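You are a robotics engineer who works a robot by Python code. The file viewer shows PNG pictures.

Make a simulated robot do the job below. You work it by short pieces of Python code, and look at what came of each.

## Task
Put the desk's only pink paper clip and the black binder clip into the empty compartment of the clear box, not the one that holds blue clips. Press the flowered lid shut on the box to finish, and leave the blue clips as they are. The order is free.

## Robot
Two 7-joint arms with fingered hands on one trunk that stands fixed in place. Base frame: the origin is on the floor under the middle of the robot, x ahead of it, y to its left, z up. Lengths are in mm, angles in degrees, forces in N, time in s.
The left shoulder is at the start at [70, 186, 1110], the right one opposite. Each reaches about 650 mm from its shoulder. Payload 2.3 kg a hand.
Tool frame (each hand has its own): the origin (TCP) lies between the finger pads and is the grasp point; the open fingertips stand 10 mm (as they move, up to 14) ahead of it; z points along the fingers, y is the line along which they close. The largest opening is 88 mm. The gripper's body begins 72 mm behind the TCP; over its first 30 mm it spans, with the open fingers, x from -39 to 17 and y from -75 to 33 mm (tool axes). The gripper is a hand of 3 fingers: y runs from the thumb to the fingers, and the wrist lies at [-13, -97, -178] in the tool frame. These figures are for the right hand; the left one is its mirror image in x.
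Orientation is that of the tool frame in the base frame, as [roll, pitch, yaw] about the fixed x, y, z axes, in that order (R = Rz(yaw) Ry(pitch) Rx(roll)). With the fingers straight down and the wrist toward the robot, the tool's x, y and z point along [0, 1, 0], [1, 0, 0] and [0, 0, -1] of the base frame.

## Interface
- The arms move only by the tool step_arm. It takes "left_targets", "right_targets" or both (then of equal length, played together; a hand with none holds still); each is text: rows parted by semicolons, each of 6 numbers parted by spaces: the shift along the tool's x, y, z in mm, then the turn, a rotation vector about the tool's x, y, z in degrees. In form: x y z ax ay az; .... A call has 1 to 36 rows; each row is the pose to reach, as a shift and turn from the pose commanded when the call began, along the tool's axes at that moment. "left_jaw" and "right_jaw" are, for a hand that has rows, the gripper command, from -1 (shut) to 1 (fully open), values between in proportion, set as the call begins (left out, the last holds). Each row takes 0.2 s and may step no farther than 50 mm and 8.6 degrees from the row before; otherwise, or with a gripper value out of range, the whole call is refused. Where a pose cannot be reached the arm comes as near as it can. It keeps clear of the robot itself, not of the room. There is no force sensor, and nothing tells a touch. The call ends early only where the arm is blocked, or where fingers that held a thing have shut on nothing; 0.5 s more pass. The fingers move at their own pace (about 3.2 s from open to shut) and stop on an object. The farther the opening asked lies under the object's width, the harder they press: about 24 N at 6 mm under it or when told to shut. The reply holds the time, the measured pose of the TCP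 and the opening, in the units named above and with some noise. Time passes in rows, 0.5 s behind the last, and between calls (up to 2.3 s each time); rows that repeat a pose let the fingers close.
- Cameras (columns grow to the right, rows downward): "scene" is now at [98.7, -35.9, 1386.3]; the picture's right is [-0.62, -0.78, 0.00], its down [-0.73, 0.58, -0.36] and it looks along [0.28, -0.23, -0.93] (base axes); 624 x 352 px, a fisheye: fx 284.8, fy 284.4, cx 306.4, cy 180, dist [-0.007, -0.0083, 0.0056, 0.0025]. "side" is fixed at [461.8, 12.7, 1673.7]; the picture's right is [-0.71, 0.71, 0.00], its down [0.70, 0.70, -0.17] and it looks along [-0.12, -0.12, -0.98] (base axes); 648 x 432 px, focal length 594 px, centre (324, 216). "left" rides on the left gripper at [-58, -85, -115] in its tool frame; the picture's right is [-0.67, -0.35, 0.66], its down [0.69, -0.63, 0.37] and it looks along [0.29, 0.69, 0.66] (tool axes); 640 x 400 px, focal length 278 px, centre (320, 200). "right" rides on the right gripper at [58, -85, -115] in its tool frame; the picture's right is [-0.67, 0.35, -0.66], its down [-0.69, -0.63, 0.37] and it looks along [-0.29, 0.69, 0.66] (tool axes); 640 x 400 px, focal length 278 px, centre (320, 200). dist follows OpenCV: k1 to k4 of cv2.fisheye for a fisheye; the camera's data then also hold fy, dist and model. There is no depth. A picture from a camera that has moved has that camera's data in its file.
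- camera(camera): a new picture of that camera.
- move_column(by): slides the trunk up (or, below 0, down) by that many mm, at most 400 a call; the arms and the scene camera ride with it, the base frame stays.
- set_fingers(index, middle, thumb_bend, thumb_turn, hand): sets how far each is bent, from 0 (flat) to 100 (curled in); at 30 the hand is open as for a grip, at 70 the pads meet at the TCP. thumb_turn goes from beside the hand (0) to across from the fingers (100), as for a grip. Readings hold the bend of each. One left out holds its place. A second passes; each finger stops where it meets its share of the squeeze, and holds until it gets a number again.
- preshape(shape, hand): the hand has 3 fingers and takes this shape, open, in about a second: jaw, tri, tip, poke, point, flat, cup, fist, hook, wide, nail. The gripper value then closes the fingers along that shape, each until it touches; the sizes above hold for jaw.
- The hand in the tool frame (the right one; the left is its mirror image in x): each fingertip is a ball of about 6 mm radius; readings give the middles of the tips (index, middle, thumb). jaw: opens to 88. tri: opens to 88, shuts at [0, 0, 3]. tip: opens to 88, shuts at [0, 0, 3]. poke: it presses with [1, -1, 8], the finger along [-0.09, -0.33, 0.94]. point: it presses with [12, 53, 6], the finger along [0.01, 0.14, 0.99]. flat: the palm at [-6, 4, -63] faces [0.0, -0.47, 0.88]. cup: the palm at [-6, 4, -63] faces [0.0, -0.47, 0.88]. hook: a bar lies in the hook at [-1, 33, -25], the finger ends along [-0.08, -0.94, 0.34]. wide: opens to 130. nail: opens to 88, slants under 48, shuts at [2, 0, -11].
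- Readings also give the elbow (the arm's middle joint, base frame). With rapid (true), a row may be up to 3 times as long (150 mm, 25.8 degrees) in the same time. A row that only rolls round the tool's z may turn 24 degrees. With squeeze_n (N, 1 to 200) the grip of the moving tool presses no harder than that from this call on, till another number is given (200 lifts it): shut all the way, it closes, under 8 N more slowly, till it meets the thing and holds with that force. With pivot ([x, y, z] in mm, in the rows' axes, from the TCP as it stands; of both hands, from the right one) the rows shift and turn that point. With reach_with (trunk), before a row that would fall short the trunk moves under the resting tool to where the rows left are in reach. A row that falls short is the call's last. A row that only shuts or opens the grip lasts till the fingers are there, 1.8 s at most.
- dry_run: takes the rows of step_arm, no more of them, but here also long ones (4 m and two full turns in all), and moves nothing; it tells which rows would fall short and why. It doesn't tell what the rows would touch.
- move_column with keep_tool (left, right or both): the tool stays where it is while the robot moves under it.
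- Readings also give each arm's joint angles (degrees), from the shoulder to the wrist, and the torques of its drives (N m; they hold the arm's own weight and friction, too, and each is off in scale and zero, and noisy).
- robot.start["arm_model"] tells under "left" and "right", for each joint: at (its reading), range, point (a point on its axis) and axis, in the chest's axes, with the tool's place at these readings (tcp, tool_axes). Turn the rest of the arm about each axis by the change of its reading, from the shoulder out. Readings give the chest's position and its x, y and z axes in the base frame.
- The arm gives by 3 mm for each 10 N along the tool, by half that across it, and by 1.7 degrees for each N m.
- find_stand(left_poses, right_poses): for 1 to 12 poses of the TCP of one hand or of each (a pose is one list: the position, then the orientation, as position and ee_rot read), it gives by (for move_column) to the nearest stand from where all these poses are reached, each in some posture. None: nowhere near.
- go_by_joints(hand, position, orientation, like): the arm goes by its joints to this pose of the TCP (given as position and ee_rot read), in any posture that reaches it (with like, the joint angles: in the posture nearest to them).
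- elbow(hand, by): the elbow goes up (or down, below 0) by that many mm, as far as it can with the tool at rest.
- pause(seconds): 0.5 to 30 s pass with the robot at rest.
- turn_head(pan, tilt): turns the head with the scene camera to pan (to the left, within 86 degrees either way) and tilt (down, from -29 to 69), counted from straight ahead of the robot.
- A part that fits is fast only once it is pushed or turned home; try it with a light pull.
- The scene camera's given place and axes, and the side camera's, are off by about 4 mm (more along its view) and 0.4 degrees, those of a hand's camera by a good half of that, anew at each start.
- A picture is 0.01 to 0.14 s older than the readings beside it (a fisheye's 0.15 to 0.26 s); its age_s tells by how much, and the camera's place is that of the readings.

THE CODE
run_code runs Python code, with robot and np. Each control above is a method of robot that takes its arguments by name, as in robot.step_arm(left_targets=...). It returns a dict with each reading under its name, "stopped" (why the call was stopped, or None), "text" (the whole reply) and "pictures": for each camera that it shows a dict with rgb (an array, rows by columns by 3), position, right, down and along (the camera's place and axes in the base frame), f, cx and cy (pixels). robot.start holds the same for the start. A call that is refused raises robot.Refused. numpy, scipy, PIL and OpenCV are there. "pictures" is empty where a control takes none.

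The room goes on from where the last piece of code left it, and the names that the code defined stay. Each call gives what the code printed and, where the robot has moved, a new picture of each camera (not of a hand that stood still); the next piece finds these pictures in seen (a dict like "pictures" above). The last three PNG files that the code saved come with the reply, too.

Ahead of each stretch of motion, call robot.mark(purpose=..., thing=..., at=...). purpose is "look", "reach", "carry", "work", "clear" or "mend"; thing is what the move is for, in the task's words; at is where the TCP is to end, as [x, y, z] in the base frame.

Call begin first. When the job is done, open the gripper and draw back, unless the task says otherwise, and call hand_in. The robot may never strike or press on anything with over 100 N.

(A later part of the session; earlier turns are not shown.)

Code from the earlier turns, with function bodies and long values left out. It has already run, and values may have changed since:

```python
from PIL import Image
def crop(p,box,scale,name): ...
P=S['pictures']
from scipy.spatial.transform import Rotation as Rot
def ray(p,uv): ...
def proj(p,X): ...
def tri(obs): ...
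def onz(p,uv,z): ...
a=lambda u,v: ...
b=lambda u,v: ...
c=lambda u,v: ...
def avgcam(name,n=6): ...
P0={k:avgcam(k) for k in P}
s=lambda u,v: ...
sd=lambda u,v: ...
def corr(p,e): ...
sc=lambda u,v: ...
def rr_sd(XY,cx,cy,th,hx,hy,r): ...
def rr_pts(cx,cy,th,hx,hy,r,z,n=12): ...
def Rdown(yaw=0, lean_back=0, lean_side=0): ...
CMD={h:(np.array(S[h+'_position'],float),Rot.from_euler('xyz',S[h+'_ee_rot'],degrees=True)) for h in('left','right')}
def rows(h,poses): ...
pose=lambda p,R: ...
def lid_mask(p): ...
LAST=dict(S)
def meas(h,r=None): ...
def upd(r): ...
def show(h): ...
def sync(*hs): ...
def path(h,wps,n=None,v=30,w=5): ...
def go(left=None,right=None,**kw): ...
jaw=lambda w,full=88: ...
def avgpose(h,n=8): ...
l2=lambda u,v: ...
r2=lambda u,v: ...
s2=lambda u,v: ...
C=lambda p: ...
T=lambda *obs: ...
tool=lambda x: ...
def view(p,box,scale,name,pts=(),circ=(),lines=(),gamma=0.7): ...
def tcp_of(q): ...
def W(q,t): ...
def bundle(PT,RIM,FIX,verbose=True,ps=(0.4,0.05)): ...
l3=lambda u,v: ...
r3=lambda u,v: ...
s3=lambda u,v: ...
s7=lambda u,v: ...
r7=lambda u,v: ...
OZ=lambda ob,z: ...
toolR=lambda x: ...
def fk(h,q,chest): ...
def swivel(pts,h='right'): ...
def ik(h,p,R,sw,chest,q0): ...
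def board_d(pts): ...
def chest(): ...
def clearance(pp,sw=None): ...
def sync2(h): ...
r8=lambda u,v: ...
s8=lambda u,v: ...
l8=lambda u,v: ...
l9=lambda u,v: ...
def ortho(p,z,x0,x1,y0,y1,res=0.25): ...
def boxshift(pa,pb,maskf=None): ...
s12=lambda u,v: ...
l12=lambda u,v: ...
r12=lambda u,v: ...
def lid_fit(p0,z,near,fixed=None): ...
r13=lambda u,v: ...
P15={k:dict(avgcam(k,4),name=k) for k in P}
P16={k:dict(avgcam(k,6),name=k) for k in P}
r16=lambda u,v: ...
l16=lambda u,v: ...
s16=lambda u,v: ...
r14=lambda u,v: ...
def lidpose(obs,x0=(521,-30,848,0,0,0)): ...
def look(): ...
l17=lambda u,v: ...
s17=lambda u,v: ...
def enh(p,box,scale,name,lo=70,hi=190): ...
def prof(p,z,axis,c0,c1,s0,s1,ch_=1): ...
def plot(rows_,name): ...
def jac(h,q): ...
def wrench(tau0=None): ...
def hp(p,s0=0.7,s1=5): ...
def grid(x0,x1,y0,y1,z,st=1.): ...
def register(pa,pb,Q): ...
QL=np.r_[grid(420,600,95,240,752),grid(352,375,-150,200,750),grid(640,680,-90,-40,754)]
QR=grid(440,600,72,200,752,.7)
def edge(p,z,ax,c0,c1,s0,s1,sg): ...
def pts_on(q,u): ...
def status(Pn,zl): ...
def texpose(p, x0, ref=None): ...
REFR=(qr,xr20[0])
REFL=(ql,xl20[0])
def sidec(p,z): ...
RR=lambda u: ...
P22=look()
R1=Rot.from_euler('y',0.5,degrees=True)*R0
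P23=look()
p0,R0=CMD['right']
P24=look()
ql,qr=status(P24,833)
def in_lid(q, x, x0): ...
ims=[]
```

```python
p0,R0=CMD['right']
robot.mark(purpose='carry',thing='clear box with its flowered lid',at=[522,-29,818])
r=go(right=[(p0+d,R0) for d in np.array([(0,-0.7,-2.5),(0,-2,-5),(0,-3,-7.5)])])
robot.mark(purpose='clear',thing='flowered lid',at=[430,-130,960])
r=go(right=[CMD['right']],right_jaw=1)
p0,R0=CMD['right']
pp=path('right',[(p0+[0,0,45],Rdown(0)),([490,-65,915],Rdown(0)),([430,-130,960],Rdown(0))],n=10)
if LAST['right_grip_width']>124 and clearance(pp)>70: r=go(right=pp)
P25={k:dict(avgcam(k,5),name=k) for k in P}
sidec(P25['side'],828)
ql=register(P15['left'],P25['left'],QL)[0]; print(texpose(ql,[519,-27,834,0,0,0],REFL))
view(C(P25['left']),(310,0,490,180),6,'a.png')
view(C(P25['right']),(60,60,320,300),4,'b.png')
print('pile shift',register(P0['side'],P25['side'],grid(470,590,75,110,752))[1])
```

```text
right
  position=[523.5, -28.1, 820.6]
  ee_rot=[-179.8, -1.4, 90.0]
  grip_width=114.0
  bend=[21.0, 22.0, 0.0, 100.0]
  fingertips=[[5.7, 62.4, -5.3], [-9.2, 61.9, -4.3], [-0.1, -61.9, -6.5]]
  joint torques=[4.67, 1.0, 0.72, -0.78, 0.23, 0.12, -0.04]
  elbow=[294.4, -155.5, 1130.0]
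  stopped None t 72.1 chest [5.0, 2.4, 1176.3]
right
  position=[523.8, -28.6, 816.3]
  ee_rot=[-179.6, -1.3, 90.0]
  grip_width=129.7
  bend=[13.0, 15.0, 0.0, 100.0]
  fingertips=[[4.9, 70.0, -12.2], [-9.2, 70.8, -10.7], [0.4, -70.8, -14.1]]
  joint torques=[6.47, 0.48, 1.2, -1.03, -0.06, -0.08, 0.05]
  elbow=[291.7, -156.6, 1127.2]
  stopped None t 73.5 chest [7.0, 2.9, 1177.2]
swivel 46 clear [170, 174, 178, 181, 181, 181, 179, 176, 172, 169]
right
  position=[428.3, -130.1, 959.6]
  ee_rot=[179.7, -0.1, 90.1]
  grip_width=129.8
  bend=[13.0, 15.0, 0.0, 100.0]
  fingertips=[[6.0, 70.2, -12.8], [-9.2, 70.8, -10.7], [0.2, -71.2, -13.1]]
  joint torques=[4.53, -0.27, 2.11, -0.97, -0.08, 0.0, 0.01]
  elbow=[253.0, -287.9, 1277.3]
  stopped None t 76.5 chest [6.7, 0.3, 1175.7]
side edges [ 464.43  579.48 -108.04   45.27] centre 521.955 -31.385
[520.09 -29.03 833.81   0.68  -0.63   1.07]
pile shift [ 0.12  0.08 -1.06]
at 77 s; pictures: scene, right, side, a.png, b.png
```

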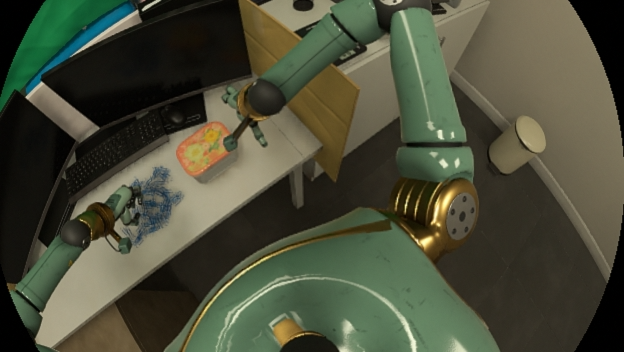

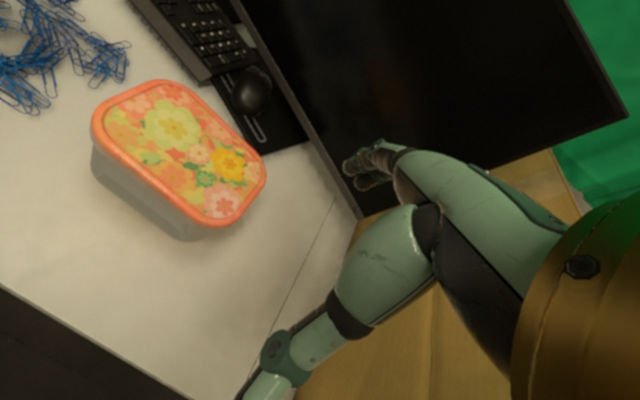

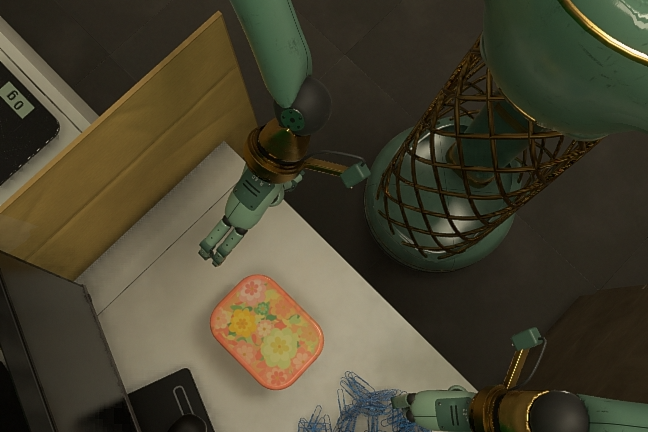

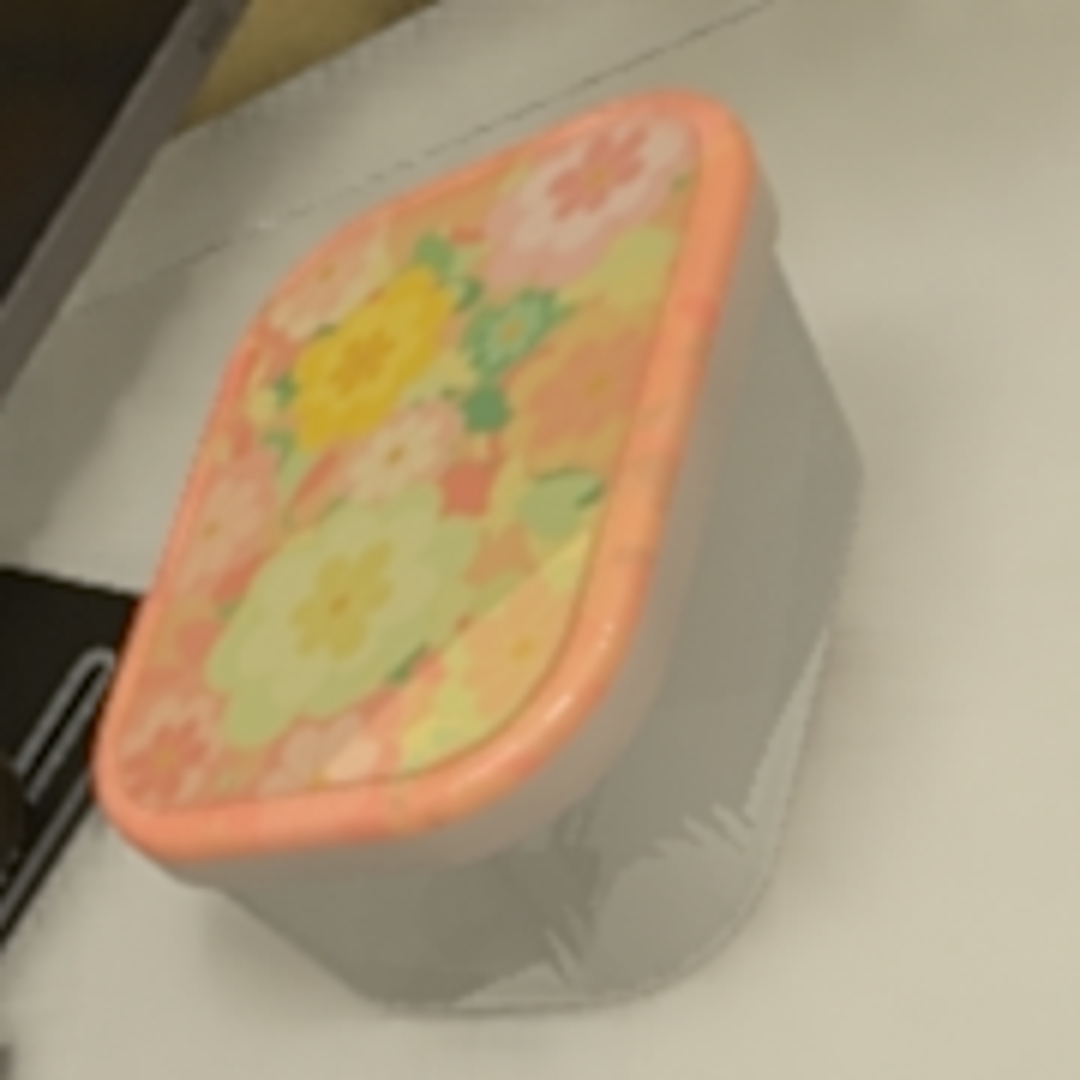

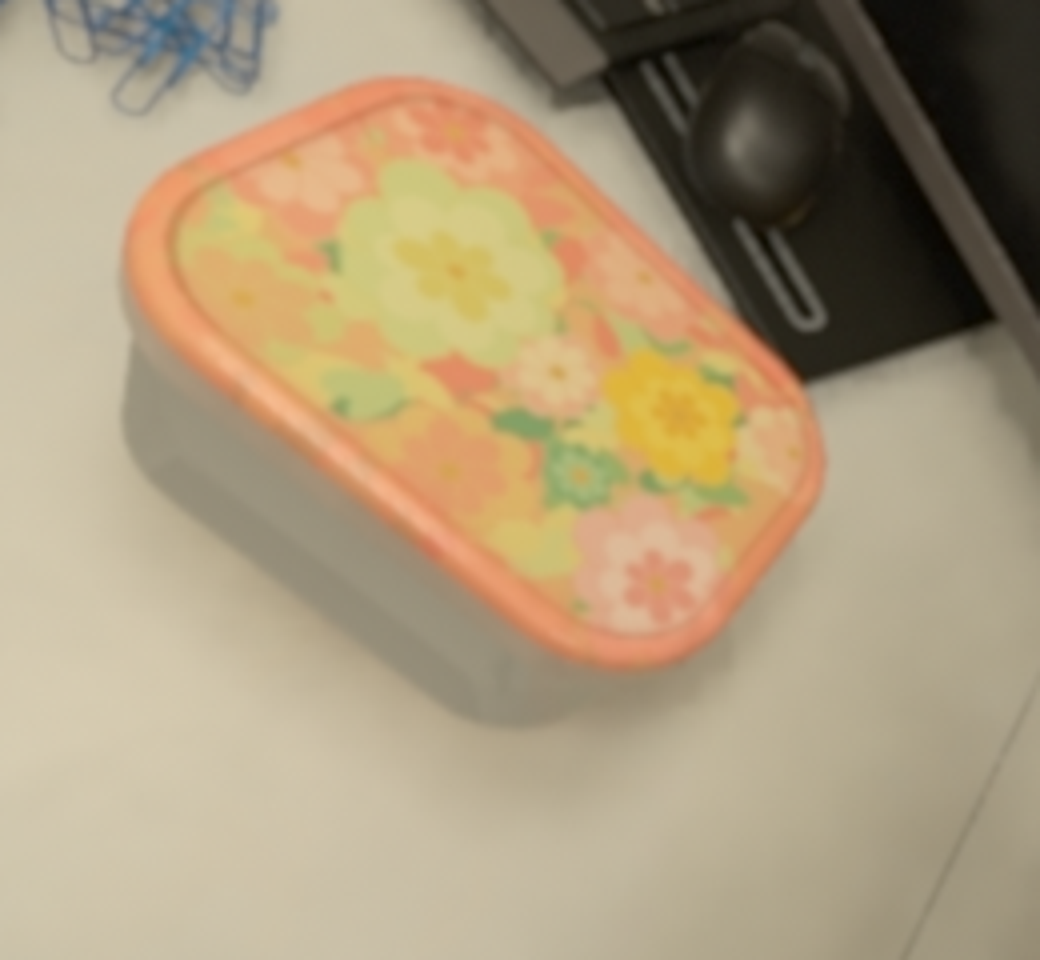

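```python
sync('left')
robot.mark(purpose='clear',thing='left hand, job done',at=[float(v) for v in CMD['left'][0]])
r=go(left=[CMD['left']],left_jaw=1)
```

```text
left
  position=[435.7, 167.3, 910.3]
  ee_rot=[180.0, 0.1, 51.7]
  grip_width=83.4
  bend=[30.0, 93.0, 34.0, 97.0]
  fingertips=[[0.2, 50.8, 1.8], [8.7, -3.1, -40.1], [0.7, -50.4, 1.3]]
  joint torques=[5.48, -0.12, 2.05, 0.02, -0.06, -0.3, 0.08]
  elbow=[225.2, 353.3, 1204.0]
  stopped None t 78.3 chest [6.9, 0.5, 1175.7]
at 78 s; pictures: scene, left, side
```

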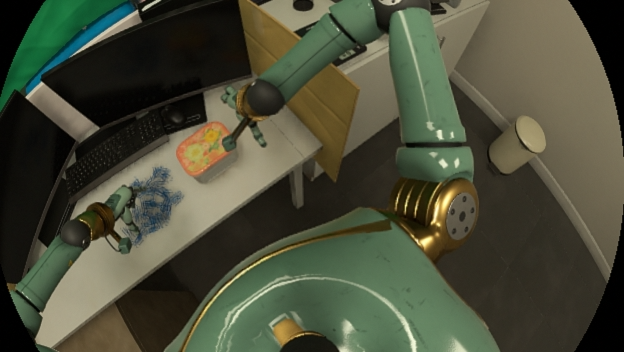

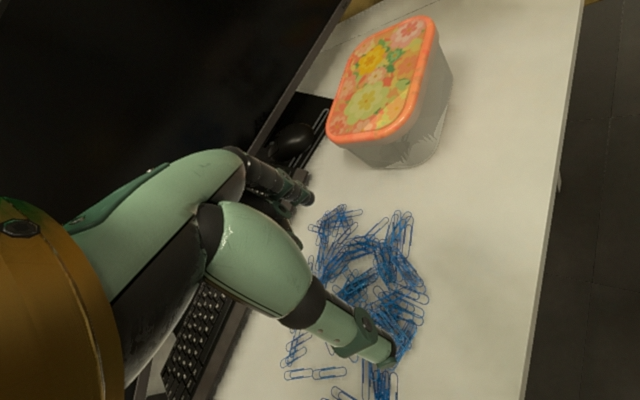

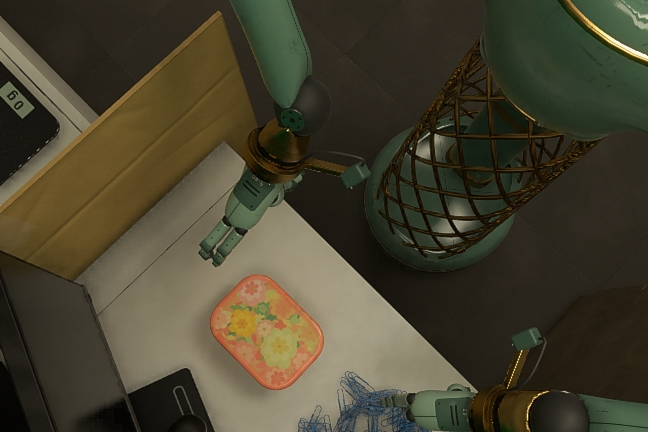

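Request:
hand_in()

```text
Handed in.
```

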